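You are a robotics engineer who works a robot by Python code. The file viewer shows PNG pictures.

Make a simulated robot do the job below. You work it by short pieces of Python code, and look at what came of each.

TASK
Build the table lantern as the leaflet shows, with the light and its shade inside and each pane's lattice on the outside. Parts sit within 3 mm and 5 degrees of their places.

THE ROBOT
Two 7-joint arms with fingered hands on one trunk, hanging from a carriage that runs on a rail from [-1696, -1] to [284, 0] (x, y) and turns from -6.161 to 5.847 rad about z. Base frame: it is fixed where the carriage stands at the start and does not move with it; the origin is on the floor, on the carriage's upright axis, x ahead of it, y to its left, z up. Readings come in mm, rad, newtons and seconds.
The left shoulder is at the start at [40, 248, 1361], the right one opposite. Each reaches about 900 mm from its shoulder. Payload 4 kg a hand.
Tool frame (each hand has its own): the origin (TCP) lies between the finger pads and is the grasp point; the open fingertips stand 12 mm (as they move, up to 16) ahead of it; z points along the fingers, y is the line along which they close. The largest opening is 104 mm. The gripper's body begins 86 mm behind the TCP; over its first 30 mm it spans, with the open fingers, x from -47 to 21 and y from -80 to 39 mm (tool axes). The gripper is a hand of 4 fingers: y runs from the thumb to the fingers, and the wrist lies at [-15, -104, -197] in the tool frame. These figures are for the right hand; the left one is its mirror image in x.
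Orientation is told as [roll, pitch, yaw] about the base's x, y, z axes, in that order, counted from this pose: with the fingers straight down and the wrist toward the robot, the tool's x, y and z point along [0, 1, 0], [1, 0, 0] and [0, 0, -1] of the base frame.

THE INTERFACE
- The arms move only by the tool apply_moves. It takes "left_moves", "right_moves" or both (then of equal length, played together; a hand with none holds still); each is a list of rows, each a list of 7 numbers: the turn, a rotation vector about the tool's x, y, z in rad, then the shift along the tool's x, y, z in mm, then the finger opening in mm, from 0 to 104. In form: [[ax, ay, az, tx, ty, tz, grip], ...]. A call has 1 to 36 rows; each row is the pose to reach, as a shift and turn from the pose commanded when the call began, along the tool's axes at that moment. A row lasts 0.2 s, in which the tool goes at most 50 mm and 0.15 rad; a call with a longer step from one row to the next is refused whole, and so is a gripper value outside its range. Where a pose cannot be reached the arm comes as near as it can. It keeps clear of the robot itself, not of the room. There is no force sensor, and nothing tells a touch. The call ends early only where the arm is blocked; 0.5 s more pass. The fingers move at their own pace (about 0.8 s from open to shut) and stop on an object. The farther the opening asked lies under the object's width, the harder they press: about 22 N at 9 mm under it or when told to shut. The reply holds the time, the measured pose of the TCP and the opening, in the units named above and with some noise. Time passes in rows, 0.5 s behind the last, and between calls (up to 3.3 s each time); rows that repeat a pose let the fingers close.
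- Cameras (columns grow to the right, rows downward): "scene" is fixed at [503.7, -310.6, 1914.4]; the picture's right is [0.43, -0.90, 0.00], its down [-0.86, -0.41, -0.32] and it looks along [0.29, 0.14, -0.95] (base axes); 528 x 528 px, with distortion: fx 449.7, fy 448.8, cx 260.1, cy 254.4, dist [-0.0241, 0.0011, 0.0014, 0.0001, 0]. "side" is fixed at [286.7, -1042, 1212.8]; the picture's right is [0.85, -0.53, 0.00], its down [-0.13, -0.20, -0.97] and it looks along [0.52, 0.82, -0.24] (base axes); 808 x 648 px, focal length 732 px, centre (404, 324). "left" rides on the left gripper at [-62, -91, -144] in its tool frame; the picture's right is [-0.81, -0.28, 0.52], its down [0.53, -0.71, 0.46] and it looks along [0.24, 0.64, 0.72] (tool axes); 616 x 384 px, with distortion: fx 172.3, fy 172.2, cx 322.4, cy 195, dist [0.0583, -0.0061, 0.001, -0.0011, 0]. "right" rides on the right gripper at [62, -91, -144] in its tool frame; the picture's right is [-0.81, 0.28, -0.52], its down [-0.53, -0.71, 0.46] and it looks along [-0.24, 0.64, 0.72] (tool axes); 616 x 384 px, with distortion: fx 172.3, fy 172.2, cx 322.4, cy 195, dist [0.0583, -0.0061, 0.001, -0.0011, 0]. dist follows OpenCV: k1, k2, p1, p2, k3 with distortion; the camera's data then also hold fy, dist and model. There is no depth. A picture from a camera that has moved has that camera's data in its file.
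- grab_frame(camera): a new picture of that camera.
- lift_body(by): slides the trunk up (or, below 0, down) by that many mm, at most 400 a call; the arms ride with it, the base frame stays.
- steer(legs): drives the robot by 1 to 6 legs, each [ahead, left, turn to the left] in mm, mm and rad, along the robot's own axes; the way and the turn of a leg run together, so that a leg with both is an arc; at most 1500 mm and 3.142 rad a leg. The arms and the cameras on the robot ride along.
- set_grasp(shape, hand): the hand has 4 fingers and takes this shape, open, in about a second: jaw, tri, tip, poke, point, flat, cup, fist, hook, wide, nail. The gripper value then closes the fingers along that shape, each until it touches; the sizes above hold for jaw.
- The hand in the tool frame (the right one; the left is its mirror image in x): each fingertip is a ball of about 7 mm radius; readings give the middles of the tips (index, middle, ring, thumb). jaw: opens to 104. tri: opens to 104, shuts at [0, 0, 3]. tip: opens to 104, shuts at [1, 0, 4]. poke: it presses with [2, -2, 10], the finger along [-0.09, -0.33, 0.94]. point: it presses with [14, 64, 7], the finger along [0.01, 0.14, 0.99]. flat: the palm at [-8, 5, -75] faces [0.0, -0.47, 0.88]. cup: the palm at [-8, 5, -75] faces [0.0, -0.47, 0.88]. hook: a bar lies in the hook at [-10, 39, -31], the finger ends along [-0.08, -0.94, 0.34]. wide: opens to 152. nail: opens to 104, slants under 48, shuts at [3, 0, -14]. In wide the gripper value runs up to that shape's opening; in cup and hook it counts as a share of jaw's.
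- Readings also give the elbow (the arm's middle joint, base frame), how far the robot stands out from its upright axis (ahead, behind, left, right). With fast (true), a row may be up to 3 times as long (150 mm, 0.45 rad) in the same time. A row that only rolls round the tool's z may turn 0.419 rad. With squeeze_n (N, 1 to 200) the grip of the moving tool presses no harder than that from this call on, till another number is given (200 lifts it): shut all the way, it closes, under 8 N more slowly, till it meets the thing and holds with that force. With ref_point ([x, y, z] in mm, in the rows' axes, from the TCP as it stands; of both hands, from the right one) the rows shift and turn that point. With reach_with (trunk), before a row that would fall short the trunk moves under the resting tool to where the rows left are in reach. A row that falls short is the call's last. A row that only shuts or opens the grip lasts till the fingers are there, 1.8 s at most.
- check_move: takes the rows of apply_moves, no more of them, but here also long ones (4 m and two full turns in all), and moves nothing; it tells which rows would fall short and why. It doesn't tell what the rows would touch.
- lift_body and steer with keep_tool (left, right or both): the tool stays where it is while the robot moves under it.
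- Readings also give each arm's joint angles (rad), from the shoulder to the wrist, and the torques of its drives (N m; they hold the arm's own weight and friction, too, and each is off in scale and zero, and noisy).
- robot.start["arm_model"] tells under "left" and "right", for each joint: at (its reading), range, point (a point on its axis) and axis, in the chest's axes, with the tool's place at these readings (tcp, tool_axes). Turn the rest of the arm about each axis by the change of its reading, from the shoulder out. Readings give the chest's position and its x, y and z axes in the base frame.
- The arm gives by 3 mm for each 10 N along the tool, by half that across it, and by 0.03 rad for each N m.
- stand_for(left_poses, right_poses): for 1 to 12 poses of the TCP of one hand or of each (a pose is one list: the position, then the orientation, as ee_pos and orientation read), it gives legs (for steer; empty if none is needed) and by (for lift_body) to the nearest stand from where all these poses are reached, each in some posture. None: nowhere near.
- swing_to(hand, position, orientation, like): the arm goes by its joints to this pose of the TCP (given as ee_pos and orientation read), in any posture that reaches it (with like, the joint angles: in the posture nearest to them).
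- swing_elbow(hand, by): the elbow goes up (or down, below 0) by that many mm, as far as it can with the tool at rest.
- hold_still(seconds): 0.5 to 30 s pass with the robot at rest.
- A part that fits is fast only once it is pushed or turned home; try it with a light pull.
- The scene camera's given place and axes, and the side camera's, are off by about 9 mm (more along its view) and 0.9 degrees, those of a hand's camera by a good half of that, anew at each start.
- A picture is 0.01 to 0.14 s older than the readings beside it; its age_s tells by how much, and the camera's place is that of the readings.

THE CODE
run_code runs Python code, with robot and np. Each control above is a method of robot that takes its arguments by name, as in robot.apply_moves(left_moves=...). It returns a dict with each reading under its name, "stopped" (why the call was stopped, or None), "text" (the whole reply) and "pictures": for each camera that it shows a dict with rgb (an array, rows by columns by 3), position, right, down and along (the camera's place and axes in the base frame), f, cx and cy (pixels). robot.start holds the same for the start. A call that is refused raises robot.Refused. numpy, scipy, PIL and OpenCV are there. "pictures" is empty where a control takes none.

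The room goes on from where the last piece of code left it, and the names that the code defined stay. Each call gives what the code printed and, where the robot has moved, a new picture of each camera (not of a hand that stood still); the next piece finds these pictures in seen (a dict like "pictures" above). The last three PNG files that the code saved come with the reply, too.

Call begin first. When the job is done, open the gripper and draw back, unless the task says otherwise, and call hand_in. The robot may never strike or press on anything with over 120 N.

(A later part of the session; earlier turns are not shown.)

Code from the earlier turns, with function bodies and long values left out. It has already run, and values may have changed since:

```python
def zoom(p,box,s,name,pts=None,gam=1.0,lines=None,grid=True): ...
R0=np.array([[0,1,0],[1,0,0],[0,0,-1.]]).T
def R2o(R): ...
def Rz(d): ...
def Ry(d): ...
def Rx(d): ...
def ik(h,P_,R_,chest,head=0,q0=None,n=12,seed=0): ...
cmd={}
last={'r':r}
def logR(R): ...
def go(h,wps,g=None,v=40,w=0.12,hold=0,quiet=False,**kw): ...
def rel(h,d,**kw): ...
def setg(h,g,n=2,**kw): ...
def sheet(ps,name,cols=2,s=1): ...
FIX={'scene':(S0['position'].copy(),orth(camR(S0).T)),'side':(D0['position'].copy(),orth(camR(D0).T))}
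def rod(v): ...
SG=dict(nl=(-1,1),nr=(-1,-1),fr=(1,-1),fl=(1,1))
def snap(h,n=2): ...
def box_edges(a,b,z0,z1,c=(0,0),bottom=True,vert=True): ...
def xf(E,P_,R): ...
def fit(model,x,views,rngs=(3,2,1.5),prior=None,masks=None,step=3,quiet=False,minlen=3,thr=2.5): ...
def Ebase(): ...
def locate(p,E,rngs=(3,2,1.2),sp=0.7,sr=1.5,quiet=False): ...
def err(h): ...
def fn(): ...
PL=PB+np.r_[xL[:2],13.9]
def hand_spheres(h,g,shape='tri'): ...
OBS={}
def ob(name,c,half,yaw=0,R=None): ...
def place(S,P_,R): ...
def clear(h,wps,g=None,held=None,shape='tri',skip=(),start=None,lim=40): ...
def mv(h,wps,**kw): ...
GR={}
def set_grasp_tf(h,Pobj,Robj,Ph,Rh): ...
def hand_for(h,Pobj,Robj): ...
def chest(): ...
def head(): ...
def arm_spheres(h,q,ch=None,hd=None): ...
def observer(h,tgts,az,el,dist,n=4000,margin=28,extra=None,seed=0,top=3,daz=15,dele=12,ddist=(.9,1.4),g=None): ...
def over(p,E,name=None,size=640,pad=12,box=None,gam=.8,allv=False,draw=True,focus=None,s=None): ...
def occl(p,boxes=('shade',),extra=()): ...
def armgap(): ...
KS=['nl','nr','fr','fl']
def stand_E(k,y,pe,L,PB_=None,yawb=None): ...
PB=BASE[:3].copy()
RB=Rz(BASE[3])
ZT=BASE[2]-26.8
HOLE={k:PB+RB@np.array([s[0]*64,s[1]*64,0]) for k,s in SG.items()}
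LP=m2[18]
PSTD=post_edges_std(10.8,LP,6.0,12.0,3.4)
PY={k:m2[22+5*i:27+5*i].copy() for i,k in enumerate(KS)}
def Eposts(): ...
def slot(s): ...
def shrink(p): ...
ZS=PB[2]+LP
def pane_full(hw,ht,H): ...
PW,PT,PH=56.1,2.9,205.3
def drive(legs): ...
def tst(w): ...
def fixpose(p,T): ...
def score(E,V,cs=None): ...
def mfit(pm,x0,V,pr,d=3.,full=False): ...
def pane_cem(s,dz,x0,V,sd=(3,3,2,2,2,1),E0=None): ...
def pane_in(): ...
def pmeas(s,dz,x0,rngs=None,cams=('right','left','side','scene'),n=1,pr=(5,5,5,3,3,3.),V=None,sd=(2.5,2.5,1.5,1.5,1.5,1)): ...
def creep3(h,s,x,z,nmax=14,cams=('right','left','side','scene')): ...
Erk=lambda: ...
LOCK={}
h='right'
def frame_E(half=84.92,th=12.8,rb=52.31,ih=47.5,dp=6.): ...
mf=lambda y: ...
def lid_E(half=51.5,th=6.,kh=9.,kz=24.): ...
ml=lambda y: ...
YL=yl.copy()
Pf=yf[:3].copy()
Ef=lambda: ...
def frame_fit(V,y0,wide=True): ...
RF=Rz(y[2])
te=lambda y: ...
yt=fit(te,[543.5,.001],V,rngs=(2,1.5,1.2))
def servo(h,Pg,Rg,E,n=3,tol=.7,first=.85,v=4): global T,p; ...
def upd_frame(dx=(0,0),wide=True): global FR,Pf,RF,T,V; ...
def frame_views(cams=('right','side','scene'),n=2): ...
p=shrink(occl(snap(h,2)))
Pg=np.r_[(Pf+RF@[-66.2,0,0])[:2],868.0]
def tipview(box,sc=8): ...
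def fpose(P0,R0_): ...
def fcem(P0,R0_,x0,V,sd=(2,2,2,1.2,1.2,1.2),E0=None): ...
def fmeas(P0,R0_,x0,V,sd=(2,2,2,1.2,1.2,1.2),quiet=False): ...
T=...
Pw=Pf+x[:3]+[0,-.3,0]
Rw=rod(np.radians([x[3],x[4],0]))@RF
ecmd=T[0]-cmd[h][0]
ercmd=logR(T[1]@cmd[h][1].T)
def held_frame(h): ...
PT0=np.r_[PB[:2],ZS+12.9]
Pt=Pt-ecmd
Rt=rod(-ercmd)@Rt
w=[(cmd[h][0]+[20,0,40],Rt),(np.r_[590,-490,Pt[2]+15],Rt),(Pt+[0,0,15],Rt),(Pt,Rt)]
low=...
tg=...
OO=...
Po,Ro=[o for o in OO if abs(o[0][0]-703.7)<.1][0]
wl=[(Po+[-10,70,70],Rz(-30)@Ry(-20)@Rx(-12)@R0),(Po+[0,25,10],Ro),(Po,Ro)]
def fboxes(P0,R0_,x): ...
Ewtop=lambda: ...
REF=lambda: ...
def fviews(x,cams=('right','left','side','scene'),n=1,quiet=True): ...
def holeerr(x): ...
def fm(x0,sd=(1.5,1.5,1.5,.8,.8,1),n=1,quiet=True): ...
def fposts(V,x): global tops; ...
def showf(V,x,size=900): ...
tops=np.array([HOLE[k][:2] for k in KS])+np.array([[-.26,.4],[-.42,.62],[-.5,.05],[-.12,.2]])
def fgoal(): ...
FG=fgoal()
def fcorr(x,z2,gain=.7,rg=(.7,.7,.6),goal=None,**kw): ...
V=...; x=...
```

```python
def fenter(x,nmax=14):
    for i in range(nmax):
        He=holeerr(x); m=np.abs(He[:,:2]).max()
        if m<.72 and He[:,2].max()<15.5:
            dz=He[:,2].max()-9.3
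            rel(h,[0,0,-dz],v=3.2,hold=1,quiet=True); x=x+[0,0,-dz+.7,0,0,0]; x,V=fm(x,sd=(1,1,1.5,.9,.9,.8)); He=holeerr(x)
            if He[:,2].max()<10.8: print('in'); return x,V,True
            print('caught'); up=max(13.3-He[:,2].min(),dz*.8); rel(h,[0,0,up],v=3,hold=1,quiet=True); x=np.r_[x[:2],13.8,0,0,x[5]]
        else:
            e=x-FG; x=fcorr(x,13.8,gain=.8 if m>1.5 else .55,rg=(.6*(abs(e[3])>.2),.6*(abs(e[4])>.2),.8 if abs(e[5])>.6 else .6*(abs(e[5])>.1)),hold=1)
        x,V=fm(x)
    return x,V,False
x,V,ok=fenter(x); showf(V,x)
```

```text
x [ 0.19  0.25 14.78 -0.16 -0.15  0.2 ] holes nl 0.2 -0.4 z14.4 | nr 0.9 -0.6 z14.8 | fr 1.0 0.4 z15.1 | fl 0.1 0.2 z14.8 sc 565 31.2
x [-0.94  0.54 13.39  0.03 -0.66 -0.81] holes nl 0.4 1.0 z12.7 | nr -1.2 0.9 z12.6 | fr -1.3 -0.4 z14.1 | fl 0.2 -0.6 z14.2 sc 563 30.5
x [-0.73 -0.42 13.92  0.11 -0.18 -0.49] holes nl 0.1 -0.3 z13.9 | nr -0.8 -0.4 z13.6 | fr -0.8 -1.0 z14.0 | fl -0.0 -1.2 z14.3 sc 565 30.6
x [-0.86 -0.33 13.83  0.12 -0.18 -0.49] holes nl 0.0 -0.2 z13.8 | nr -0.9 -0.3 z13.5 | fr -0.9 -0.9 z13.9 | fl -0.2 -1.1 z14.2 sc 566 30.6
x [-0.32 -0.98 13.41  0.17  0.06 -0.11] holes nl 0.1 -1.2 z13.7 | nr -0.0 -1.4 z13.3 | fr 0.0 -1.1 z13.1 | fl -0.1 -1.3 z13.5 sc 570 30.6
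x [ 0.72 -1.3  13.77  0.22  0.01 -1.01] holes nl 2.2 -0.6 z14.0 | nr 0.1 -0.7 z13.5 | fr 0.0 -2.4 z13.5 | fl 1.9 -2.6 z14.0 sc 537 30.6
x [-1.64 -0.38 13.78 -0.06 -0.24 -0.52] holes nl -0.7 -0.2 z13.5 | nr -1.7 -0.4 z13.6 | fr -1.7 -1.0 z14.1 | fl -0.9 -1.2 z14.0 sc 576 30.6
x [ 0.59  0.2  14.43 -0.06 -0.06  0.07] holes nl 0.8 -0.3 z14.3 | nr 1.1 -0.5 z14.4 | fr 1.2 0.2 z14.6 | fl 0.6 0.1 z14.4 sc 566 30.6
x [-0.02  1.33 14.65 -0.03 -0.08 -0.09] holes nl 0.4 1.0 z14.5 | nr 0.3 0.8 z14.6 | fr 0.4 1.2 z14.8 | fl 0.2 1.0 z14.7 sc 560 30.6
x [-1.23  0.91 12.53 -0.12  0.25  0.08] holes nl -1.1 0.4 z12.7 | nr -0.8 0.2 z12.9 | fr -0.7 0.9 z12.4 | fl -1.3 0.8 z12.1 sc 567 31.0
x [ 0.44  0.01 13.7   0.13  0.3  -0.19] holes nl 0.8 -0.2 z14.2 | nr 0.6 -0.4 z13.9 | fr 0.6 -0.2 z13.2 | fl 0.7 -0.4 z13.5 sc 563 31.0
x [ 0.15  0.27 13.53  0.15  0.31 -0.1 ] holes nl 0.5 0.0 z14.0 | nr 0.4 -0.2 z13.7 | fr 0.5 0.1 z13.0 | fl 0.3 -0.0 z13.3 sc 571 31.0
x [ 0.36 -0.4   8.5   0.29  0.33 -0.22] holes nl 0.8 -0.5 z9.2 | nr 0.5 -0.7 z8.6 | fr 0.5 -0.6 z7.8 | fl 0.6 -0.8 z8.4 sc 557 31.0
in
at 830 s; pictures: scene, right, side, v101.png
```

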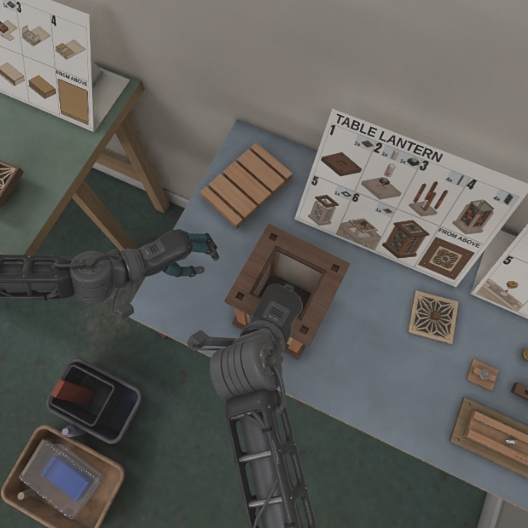

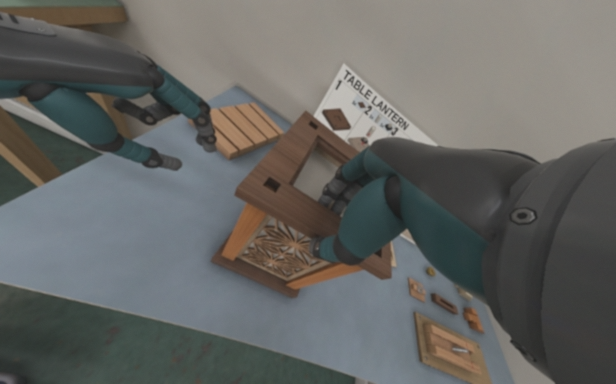

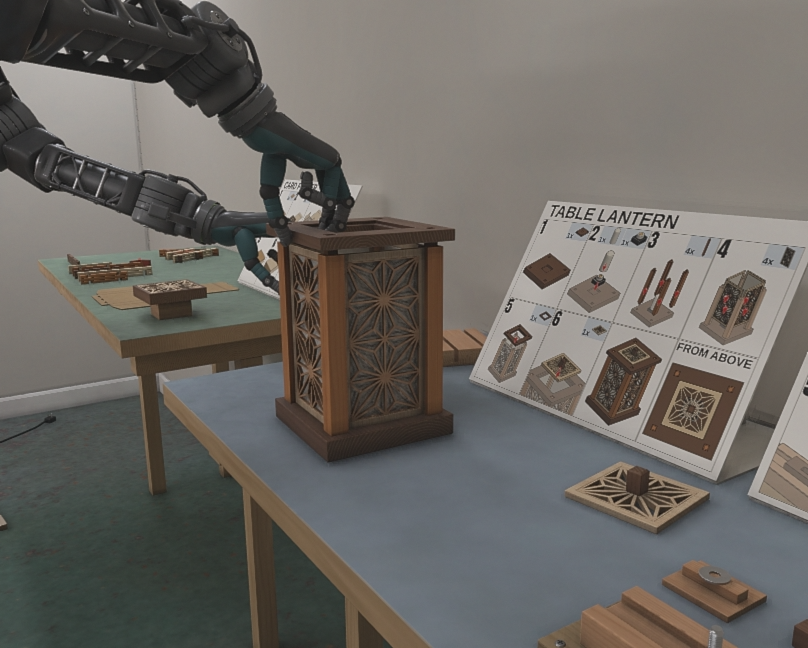

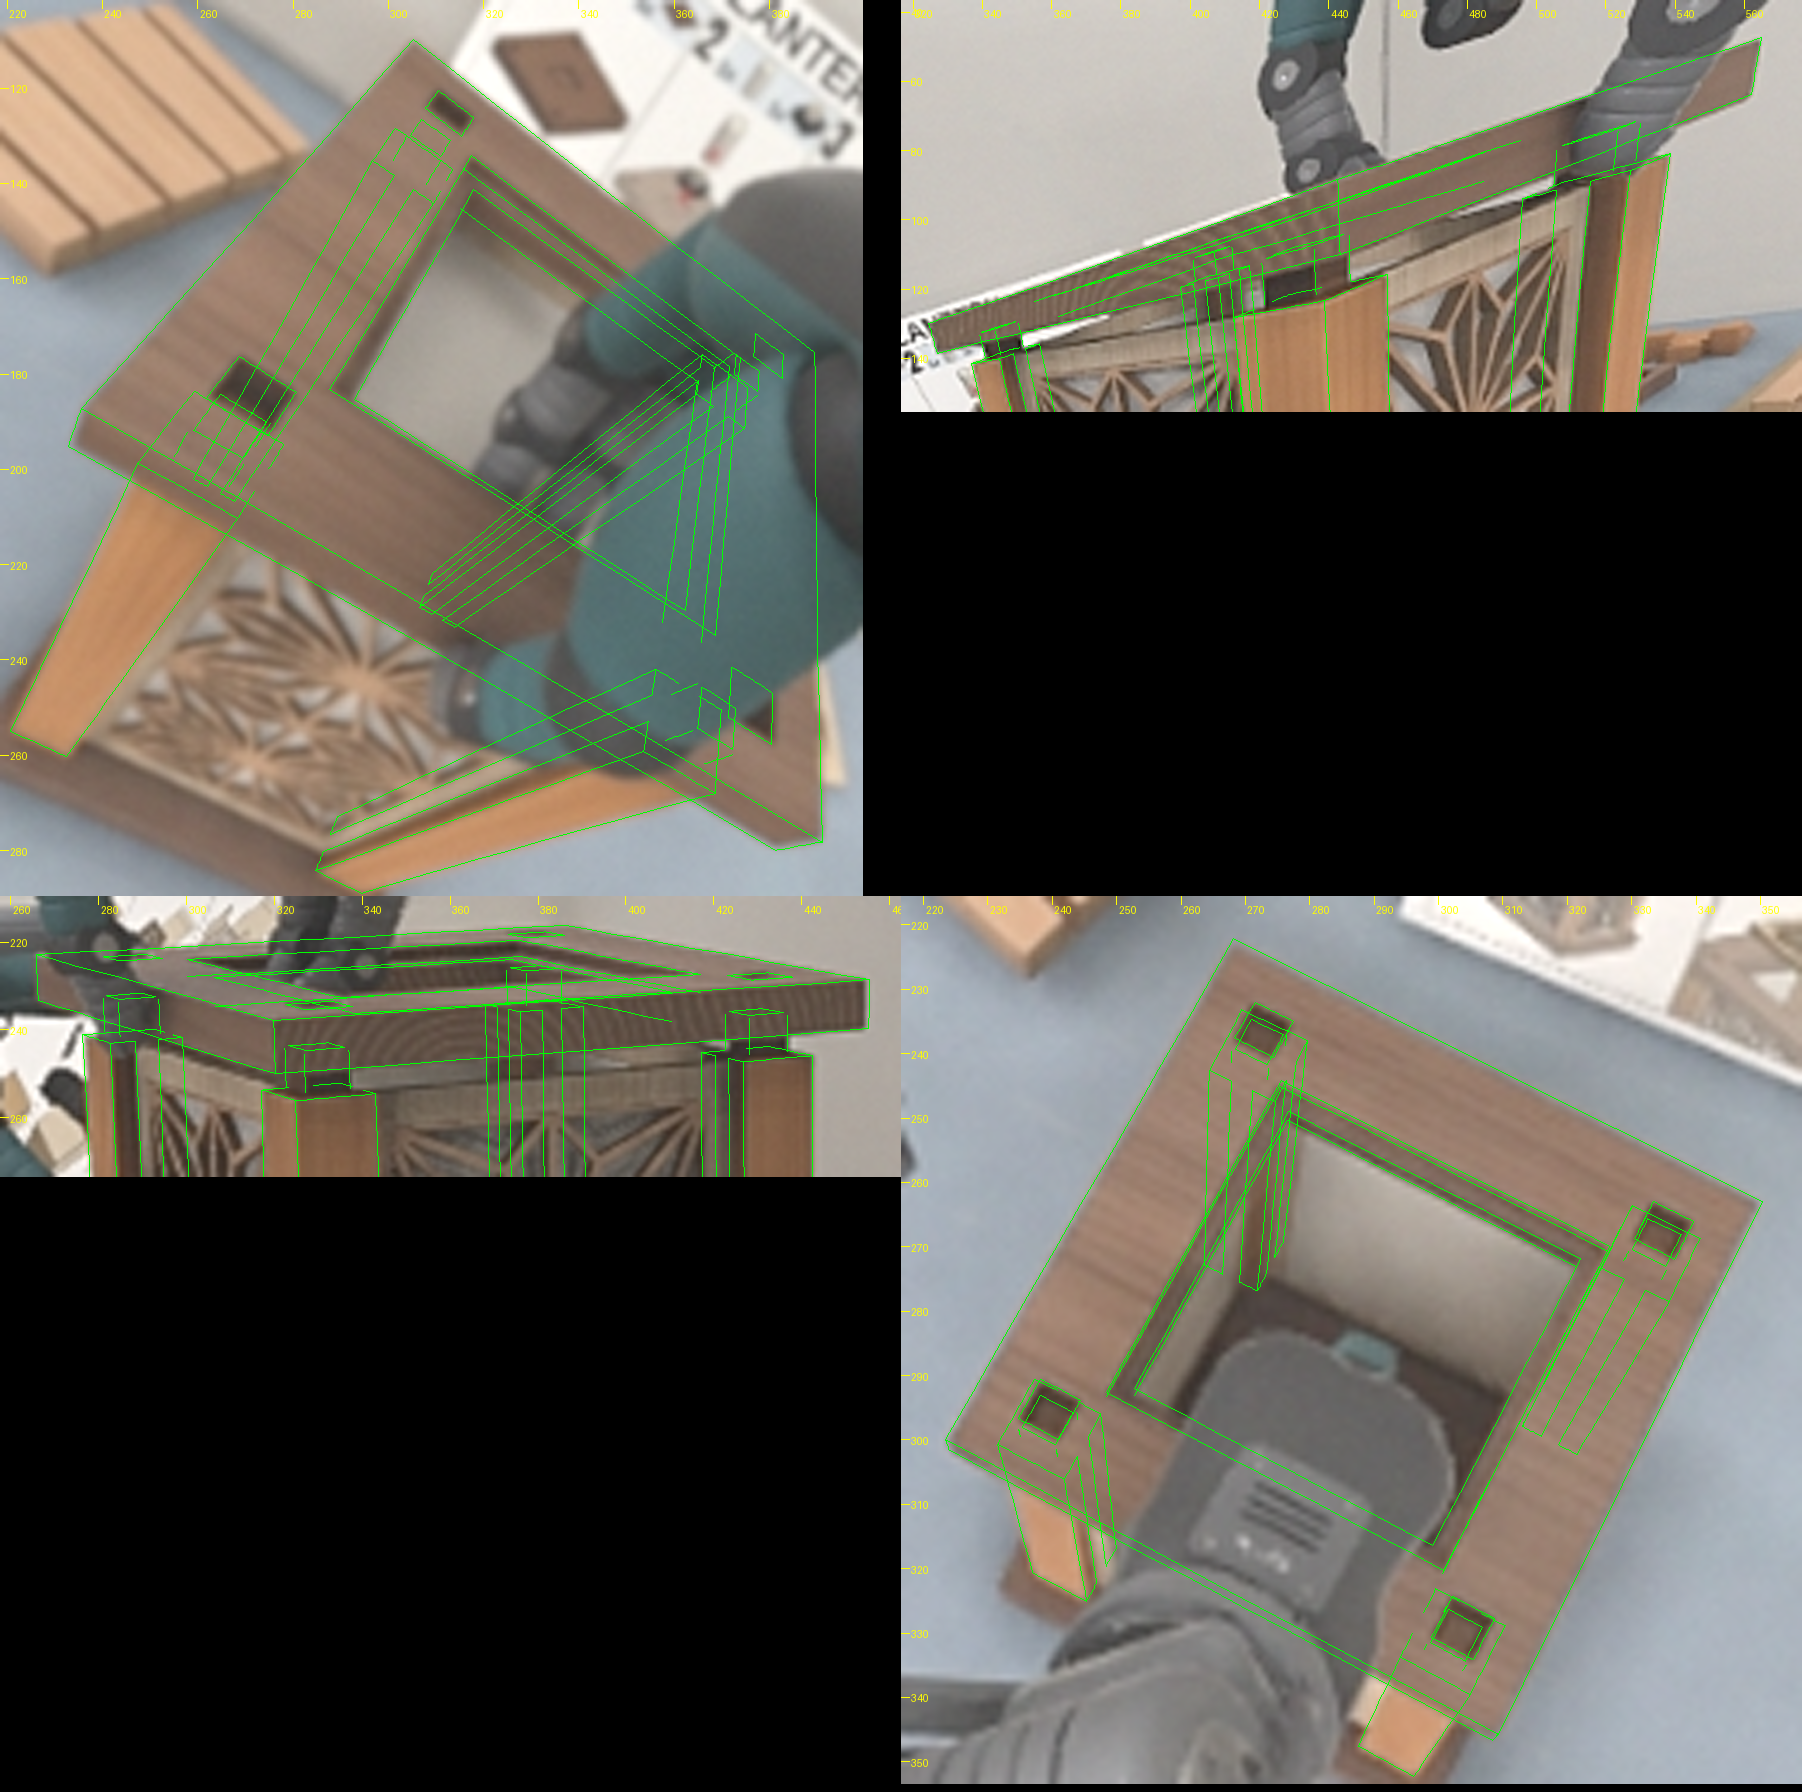

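```python
LOCK={'left':V[1]['true']}
for z2 in(4.5,1.2,-1.0):
    x=fcorr(x,z2,gain=.3,rg=(.3,.3,0),v=2); x[2]=max(x[2],0); x,V=fm(x,sd=(1,1,1.5,.7,.7,.8))
showf(V,x)
```

```text
x [ 0.02 -0.32  4.48  0.04  0.25 -0.27] holes nl 0.5 -0.4 z4.8 | nr 0.1 -0.6 z4.7 | fr 0.2 -0.6 z4.2 | fl 0.4 -0.8 z4.2 sc 545 31.0
x [-0.1  -0.3   1.67  0.07  0.34 -0.28] holes nl 0.4 -0.4 z2.1 | nr -0.0 -0.6 z2.0 | fr 0.0 -0.6 z1.2 | fl 0.2 -0.8 z1.4 sc 586 31.0
x [-0.   -0.26  0.92 -0.17 -0.05 -0.29] holes nl 0.6 -0.4 z0.7 | nr 0.1 -0.6 z1.0 | fr 0.2 -0.7 z1.2 | fl 0.4 -0.8 z0.8 sc 587 31.0
at 833 s; pictures: scene, right, side, v102.png
```

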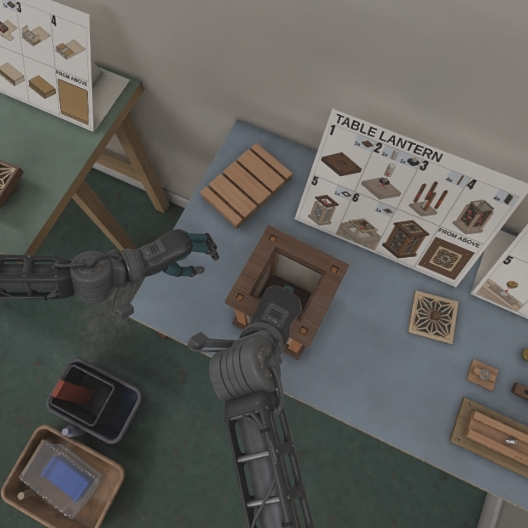

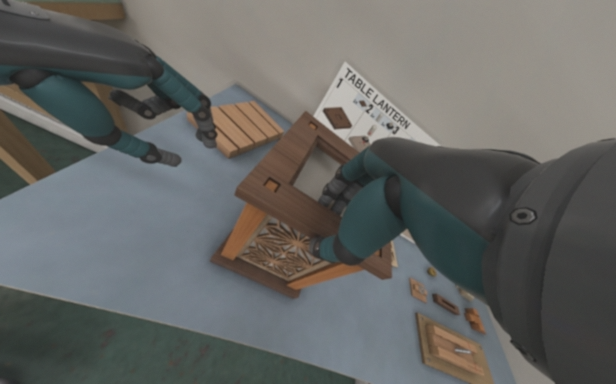

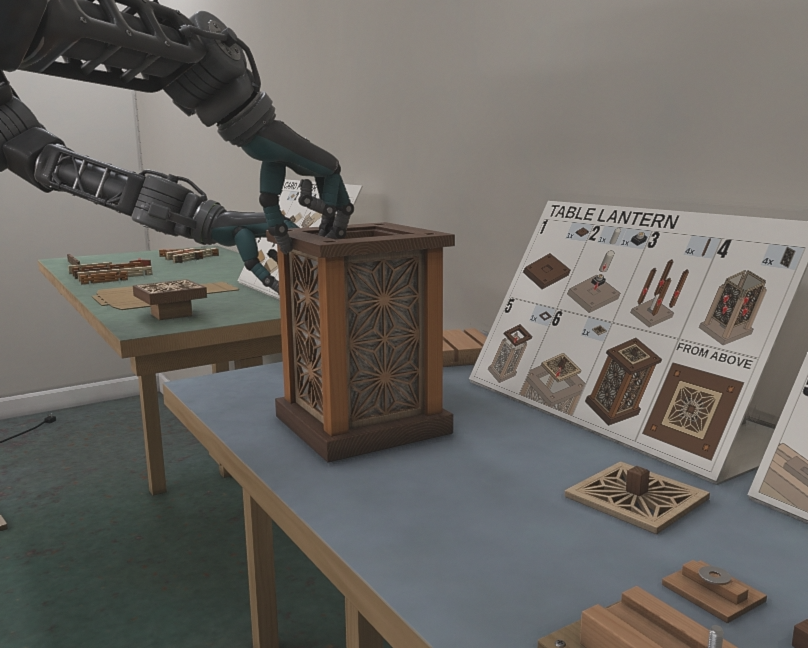

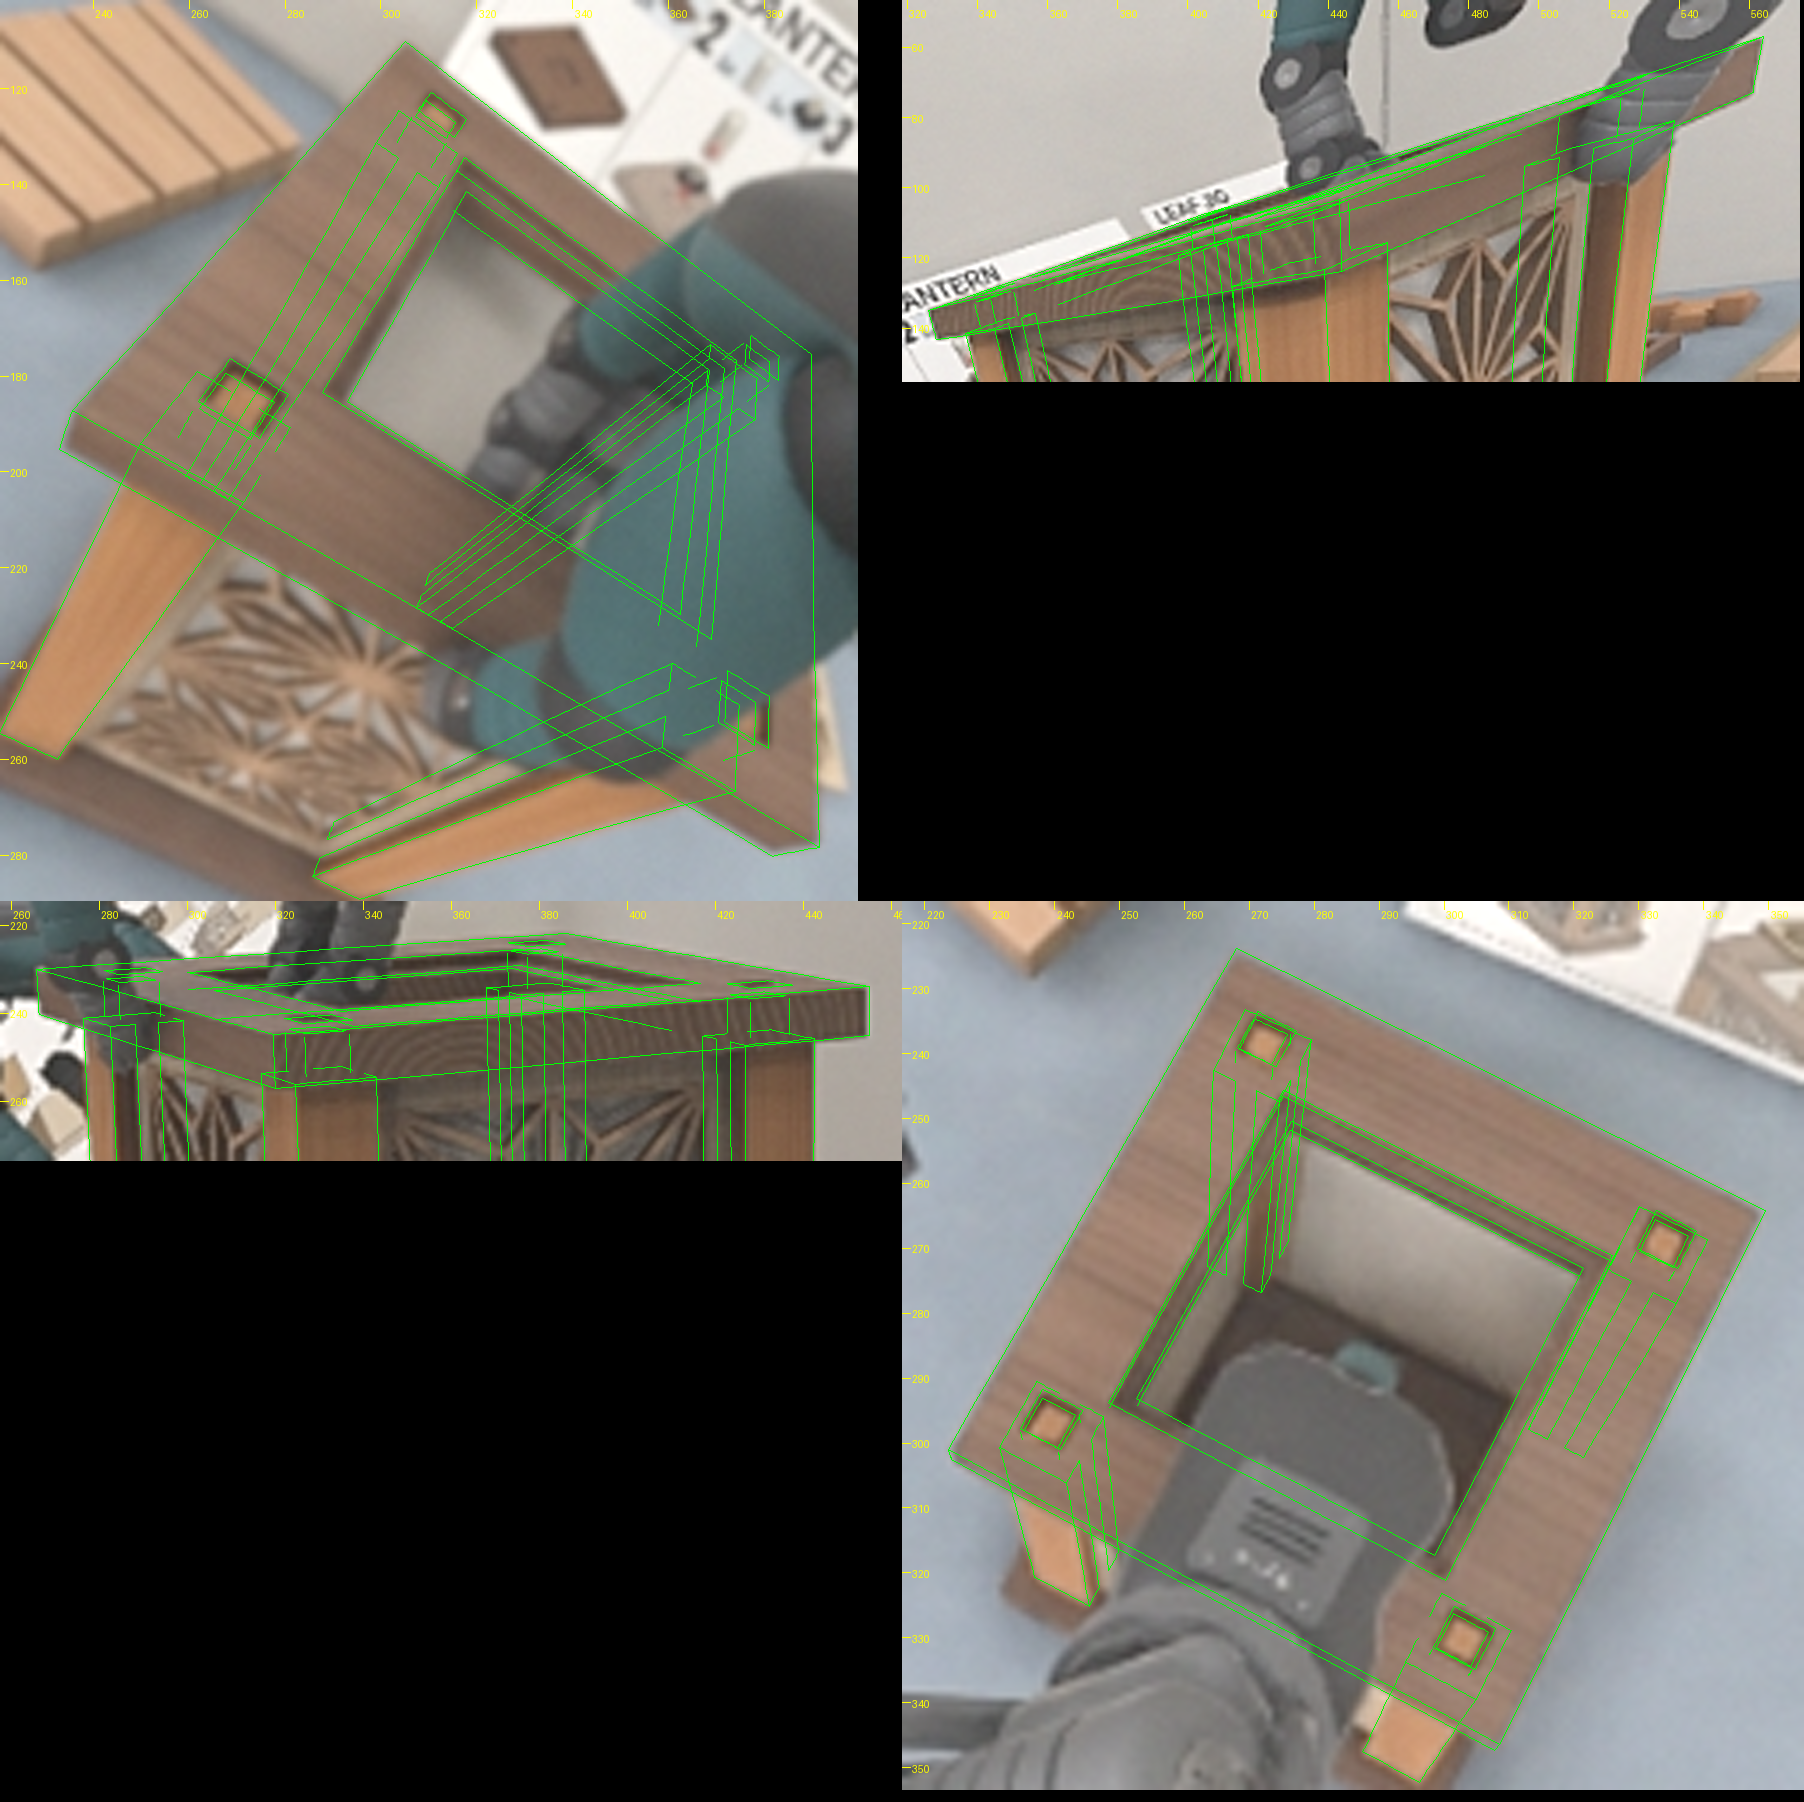

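```python
rel(h,[0,0,1],v=2,quiet=True); setg(h,54,n=3); rel(h,[0,0,45],v=8,hold=1)
x,V=fm(x,sd=(.7,.7,.8,.4,.4,.5),n=2)
print(fposts(V,x)-tops)
zoom(V[1],(320,50,580,200),7,fn(),gam=.6)
```

```text
right at [ 645.17 -265.07 1101.  ] err [-0.67 -3.13 -0.  ] [-0.3   0.05  0.24] open 54.0 q [ 0.76  0.67 -1.21  1.79  0.41 -1.02  0.89]
right at [ 645.17 -265.07 1146.  ] err [-1.17 -0.73  1.8 ] [-0.3   0.05  0.24] open 54.0 q [ 0.82  0.7  -1.19  1.87  0.48 -1.1   0.88]
x [-0.44 -0.18  0.91 -0.18 -0.11 -0.22] holes nl 0.1 -0.4 z0.6 | nr -0.2 -0.6 z1.0 | fr -0.2 -0.5 z1.2 | fl -0.1 -0.7 z0.8 sc 639 54.0
[[-0.32 -0.24]
 [-0.42 -0.68]
 [-5.49 -7.54]
 [ 1.71 -1.42]]
at 836 s; pictures: scene, right, side, v103.png
```

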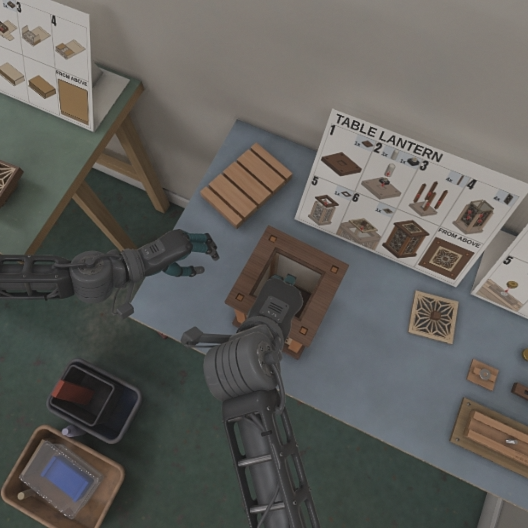

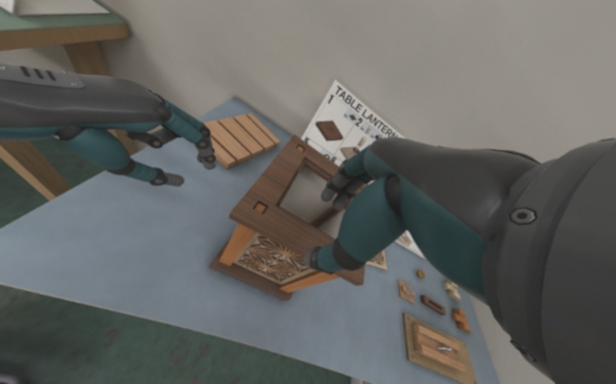

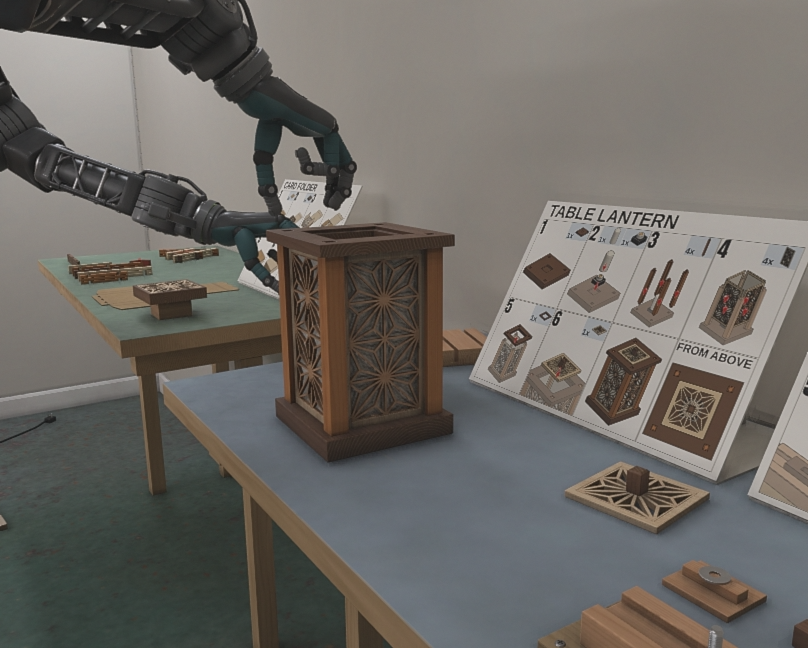

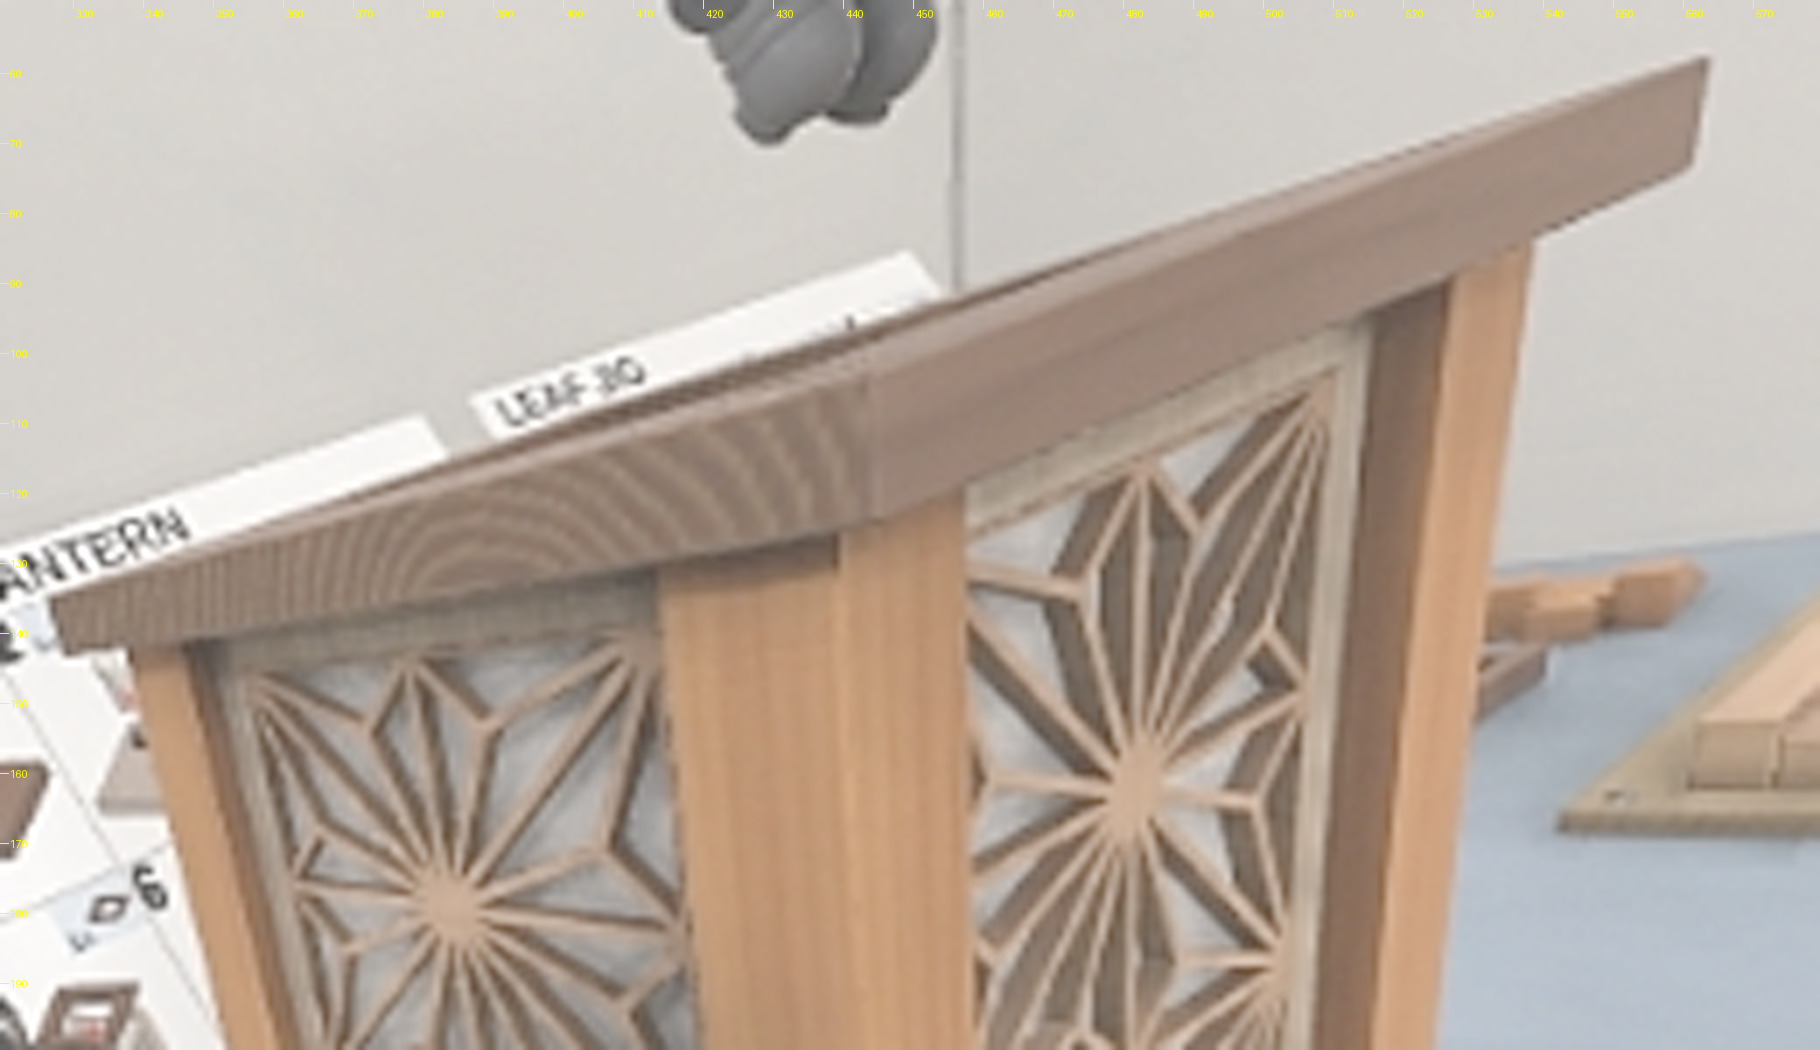

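```python
XF=x.copy(); ob('topframe',PT0+x[:3]-[0,0,6.5],(85,85,6.5),R=RB)
setg(h,0,n=4,squeeze_n=10)
Rg=RB@R0; EF=lambda:REF()+fpose(PT0,RB)(XF)
def here():
    global p,T
    p=shrink(occl(snap(h,2))); p['obox']+= [(a,R,hf-[6,6,1]) for a,R,hf in fboxes(PT0,RB,XF)]; T=locate(p,EF(),quiet=True); return T
for a in(-68,68):
    here(); Pq=PT0+XF[:3]+RB@[a,0,0]
    go(h,[(cmd[h][0]+(Pq+[0,0,30]-T[0]),rod(logR(Rg@T[1].T))@cmd[h][1])],v=20,hold=1,quiet=True); here()
    rel(h,Pq+[0,0,15]-T[0],v=5,hold=1,quiet=True); here(); print('above',T[0]-Pq,err(h),last['r'][h+'_joint torques'][:4])
    r=rel(h,[0,0,-(T[0][2]-Pq[2])+7.5],v=1.5,hold=2,quiet=True); here(); print('press',T[0]-Pq,err(h),r[h+'_joint torques'][:4])
    x,V=fm(XF,sd=(.7,.7,.8,.4,.4,.5))
    rel(h,[0,0,28],v=6,hold=1,quiet=True)
x,V=fm(XF,sd=(.7,.7,.8,.4,.4,.5),n=2); XF=x.copy()
```

```text
right at [ 645.17 -265.07 1146.  ] err [-1.17 -0.63  1.9 ] [-0.3   0.05  0.24] open 0.0 q [ 0.82  0.7  -1.19  1.87  0.48 -1.1   0.88]
above [ 0.04 -1.14 14.85] [-0.59 -0.56  1.19] [13.72, 2.15, 8.62, 4.69]
press [ 0.44 -2.12 10.18] [ 0.71 -2.06  3.34] [11.9, 2.46, 6.41, 2.93]
x [-0.13 -0.36  0.87 -0.21 -0.11 -0.18] holes nl 0.4 -0.6 z0.5 | nr 0.1 -0.8 z1.0 | fr 0.2 -0.6 z1.2 | fl 0.2 -0.8 z0.8 sc 617 0.0
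above [ 0.84  0.52 12.92] [-0.31 -2.03  0.27] [18.08, -0.81, 7.67, 4.14]
press [ 0.6   0.06 10.56] [-0.71 -1.33  3.69] [16.66, -0.99, 6.12, 3.37]
x [-0.54 -0.96  0.99 -0.19 -0.1   0.02] holes nl -0.3 -1.4 z0.7 | nr -0.1 -1.6 z1.1 | fr 0.0 -1.0 z1.3 | fl -0.4 -1.2 z0.9 sc 716 0.0
x [-0.95 -0.87  0.95 -0.18 -0.1  -0.09] holes nl -0.6 -1.2 z0.6 | nr -0.6 -1.4 z1.0 | fr -0.5 -1.1 z1.3 | fl -0.7 -1.2 z0.9 sc 709 0.0
at 850 s; pictures: scene, right, side
```

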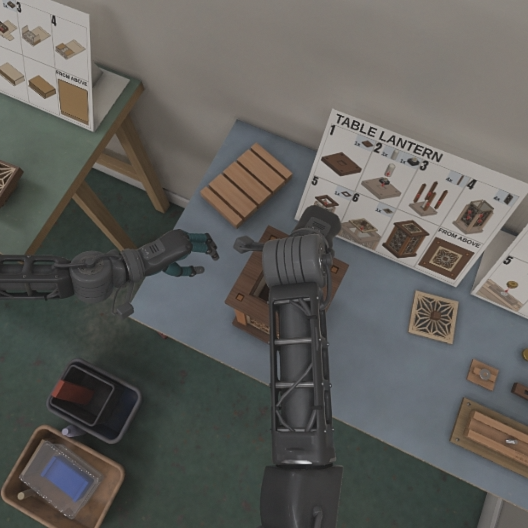

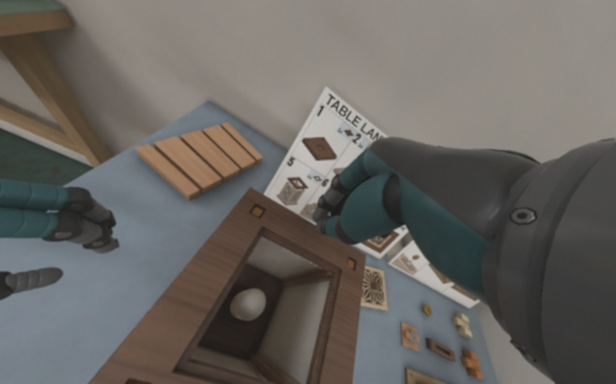

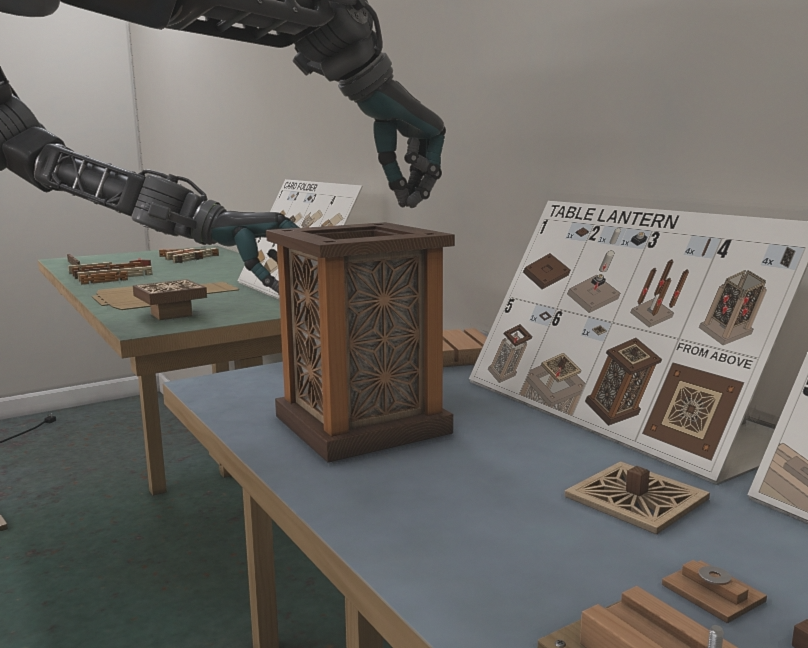

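```python
LOCK={}
wl=[(Po+[0,35,15],Ro),(Po+[-30,110,110],Rz(-30)@Ry(-15)@Rx(-8)@R0),(np.array([620,90,1220.]),Rz(-25)@Ry(-8)@R0)]
clear('left',wl); mv('left',wl,v=30)
w=[(cmd[h][0]+[0,0,60],Rg),(np.array([560,-560,1200.]),Rz(-15)@R0)]
clear(h,w); mv(h,w,v=35,g=36)
drive([[0,0,float(-np.radians(head()))]]); drive([[90,0,0]])
PL=YL[:3].copy(); RL=Rz(YL[3]); Pg=PL+RL@[.8,0,14+3.5]; Rgl=RL@R0
for cz in(1520,1480,1440):
    c_=np.r_[chest()[:2],cz]
    print(cz,[(nm,[round(a[0],2) for a in ik(h,P_,R,c_,head(),q0=last['r']['right_joint angles'],n=1)]) for nm,P_,R in(('pick',Pg,Rgl),('up',Pg+[0,0,280],Rgl),('top',PT0+[0,0,55],Rg),('low',PT0+[0,0,18],Rg))])
```

```text
clear: []
left hand would fall short: row 5 (row 5: joint 4 at its end (1 is at the shoulder); short by 7.0 mm and 0.017 rad; the last pose is in reach with the trunk moved by 50.0 mm; with reach_with the robot looks for a place from which the rows are in reach)
left fingertips at the last pose, as now bent (base frame): [[633.0, 73.0, 1217.0], [640.0, 88.0, 1218.0], [614.0, 118.0, 1272.0], [598.0, 99.0, 1212.0]]
Traceback (most recent call last):
  File "code181", line 4, in <module>
    clear('left',wl); mv('left',wl,v=30)
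                      ~~^^^^^^^^^^^^^^^^
  File "code34", line 4, in mv
    if not t.startswith('every row'): print(t); raise RuntimeError('not in reach')
                                                ^^^^^^^^^^^^^^^^^^^^^^^^^^^^^^^^^^
RuntimeError: not in reach
at 850 s; pictures: scene, side
```

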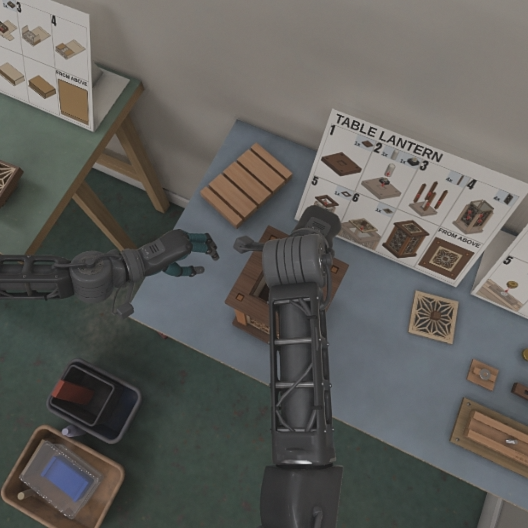

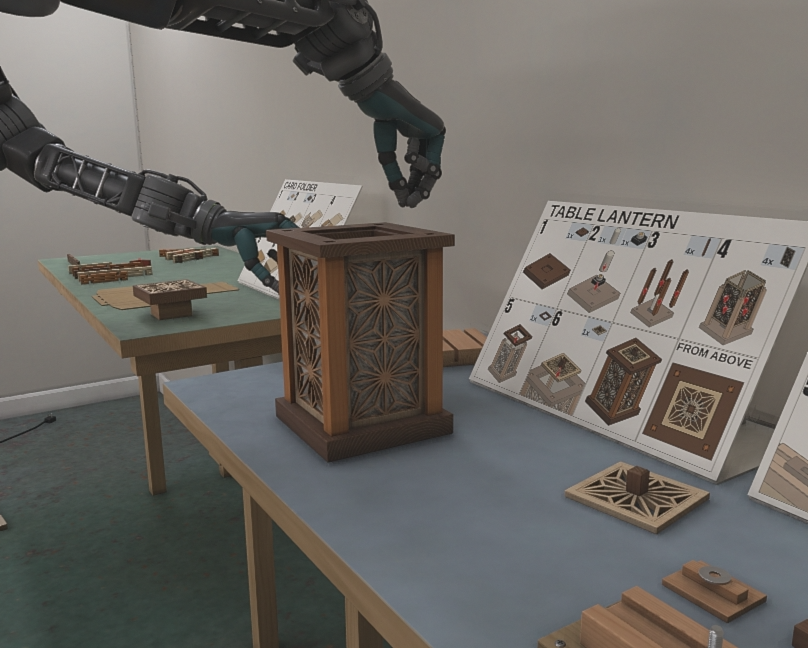

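```python
import inspect
print(list(OBS.keys()))
print(cmd['left'][0],cmd['right'][0],err('left'),err('right'))
```

```text
(E0, pose, V, y0, sd, N=1500, it=6, step=7, seed=0)
['table', 'base', 'shade', 'rackfoot', 'wall', 'lid', 'leaflet', 'P_fl', 'P_fr', 'P_nr', 'P_nl', 'W_f', 'W_r', 'W_n', 'W_l', 'topframe']
[ 703.7   -94.94 1027.52] [ 780.41 -272.27 1145.31] [-0.8  -1.16 -0.32] [-0.01 -0.23  0.69]
at 850 s; pictures: none, as the robot has not moved
```

```python
h='left'
Po,Ro=cmd['left']
for last_wp in [(np.array([690,40,1190.]),Rz(-30)@R0),(np.array([660,20,1230.]),Rz(-40)@R0),(np.array([700,60,1150.]),Ro)]:
    w=[(Po+[0,35,15],Ro),(Po+[-10,110,90],Ro),last_wp]
    print(tst(w)); clear('left',w)
```

```text
every row is in reach
clear: []
every row is in reach
clear: []
every row is in reach
clear: []
at 850 s; pictures: scene, side
```

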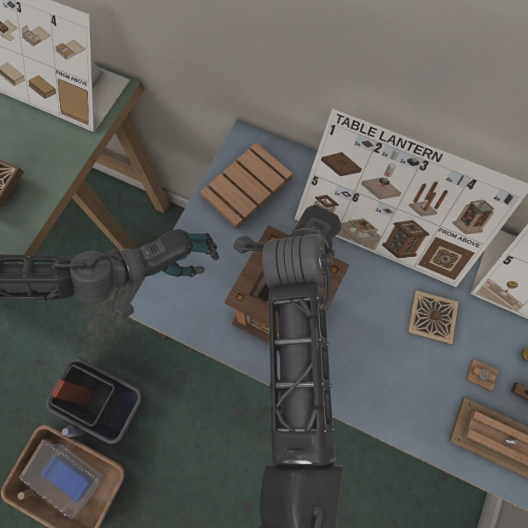

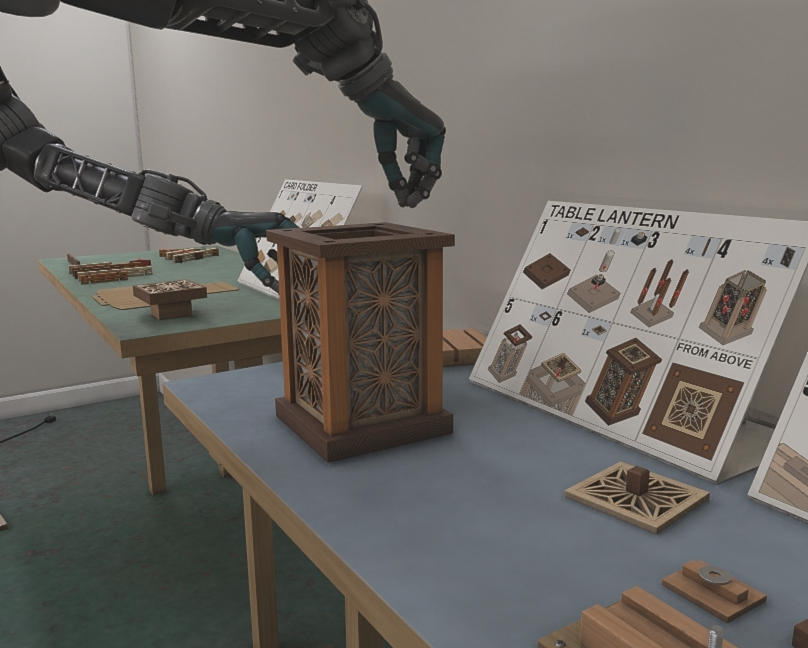

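```python
h='left'
mv('left',[(Po+[0,35,15],Ro),(Po+[-10,110,90],Ro),(np.array([690,40,1190.]),Rz(-30)@R0)],v=25,w=.08)
h='right'
Pc,Rc=cmd[h]
print(np.degrees(R2o(Rc)))
w=[(Pc+[0,0,60],Rc),(np.array([640,-540,1210.]),Rz(-10)@R0)]
print(tst(w)); clear(h,w)
mv(h,w,v=25,w=.08)
setg(h,36)
print(armgap())
```

```text
left at [ 690.   40. 1190.] err [-3.5  0.5 -1.5] [-0.09 -0.15  0.03] open 29.0 q [ 0.72  1.09 -1.04  2.18  0.64 -1.14  0.91]
[ 0.19 -0.01 -3.01]
every row is in reach
clear: [(('hand', 'topframe'), (34.9, [780.0, -272.0, 1155.0]))]
right at [ 640. -540. 1210.] err [ 2.6 -1.4  5.3] [-0.26  0.16  0.49] open 0.0 q [ 0.93  1.02 -0.99  1.57  1.04 -0.97  0.35]
right at [ 640. -540. 1210.] err [ 2.5 -1.5  5.3] [-0.38  0.18  0.37] open 34.7 q [ 0.93  1.02 -0.99  1.57  1.04 -0.97  0.35]
arm gap 377.0 arms to things [(357, 'topframe'), (323, 'topframe')]
None
at 859 s; pictures: scene, right, left, side
```

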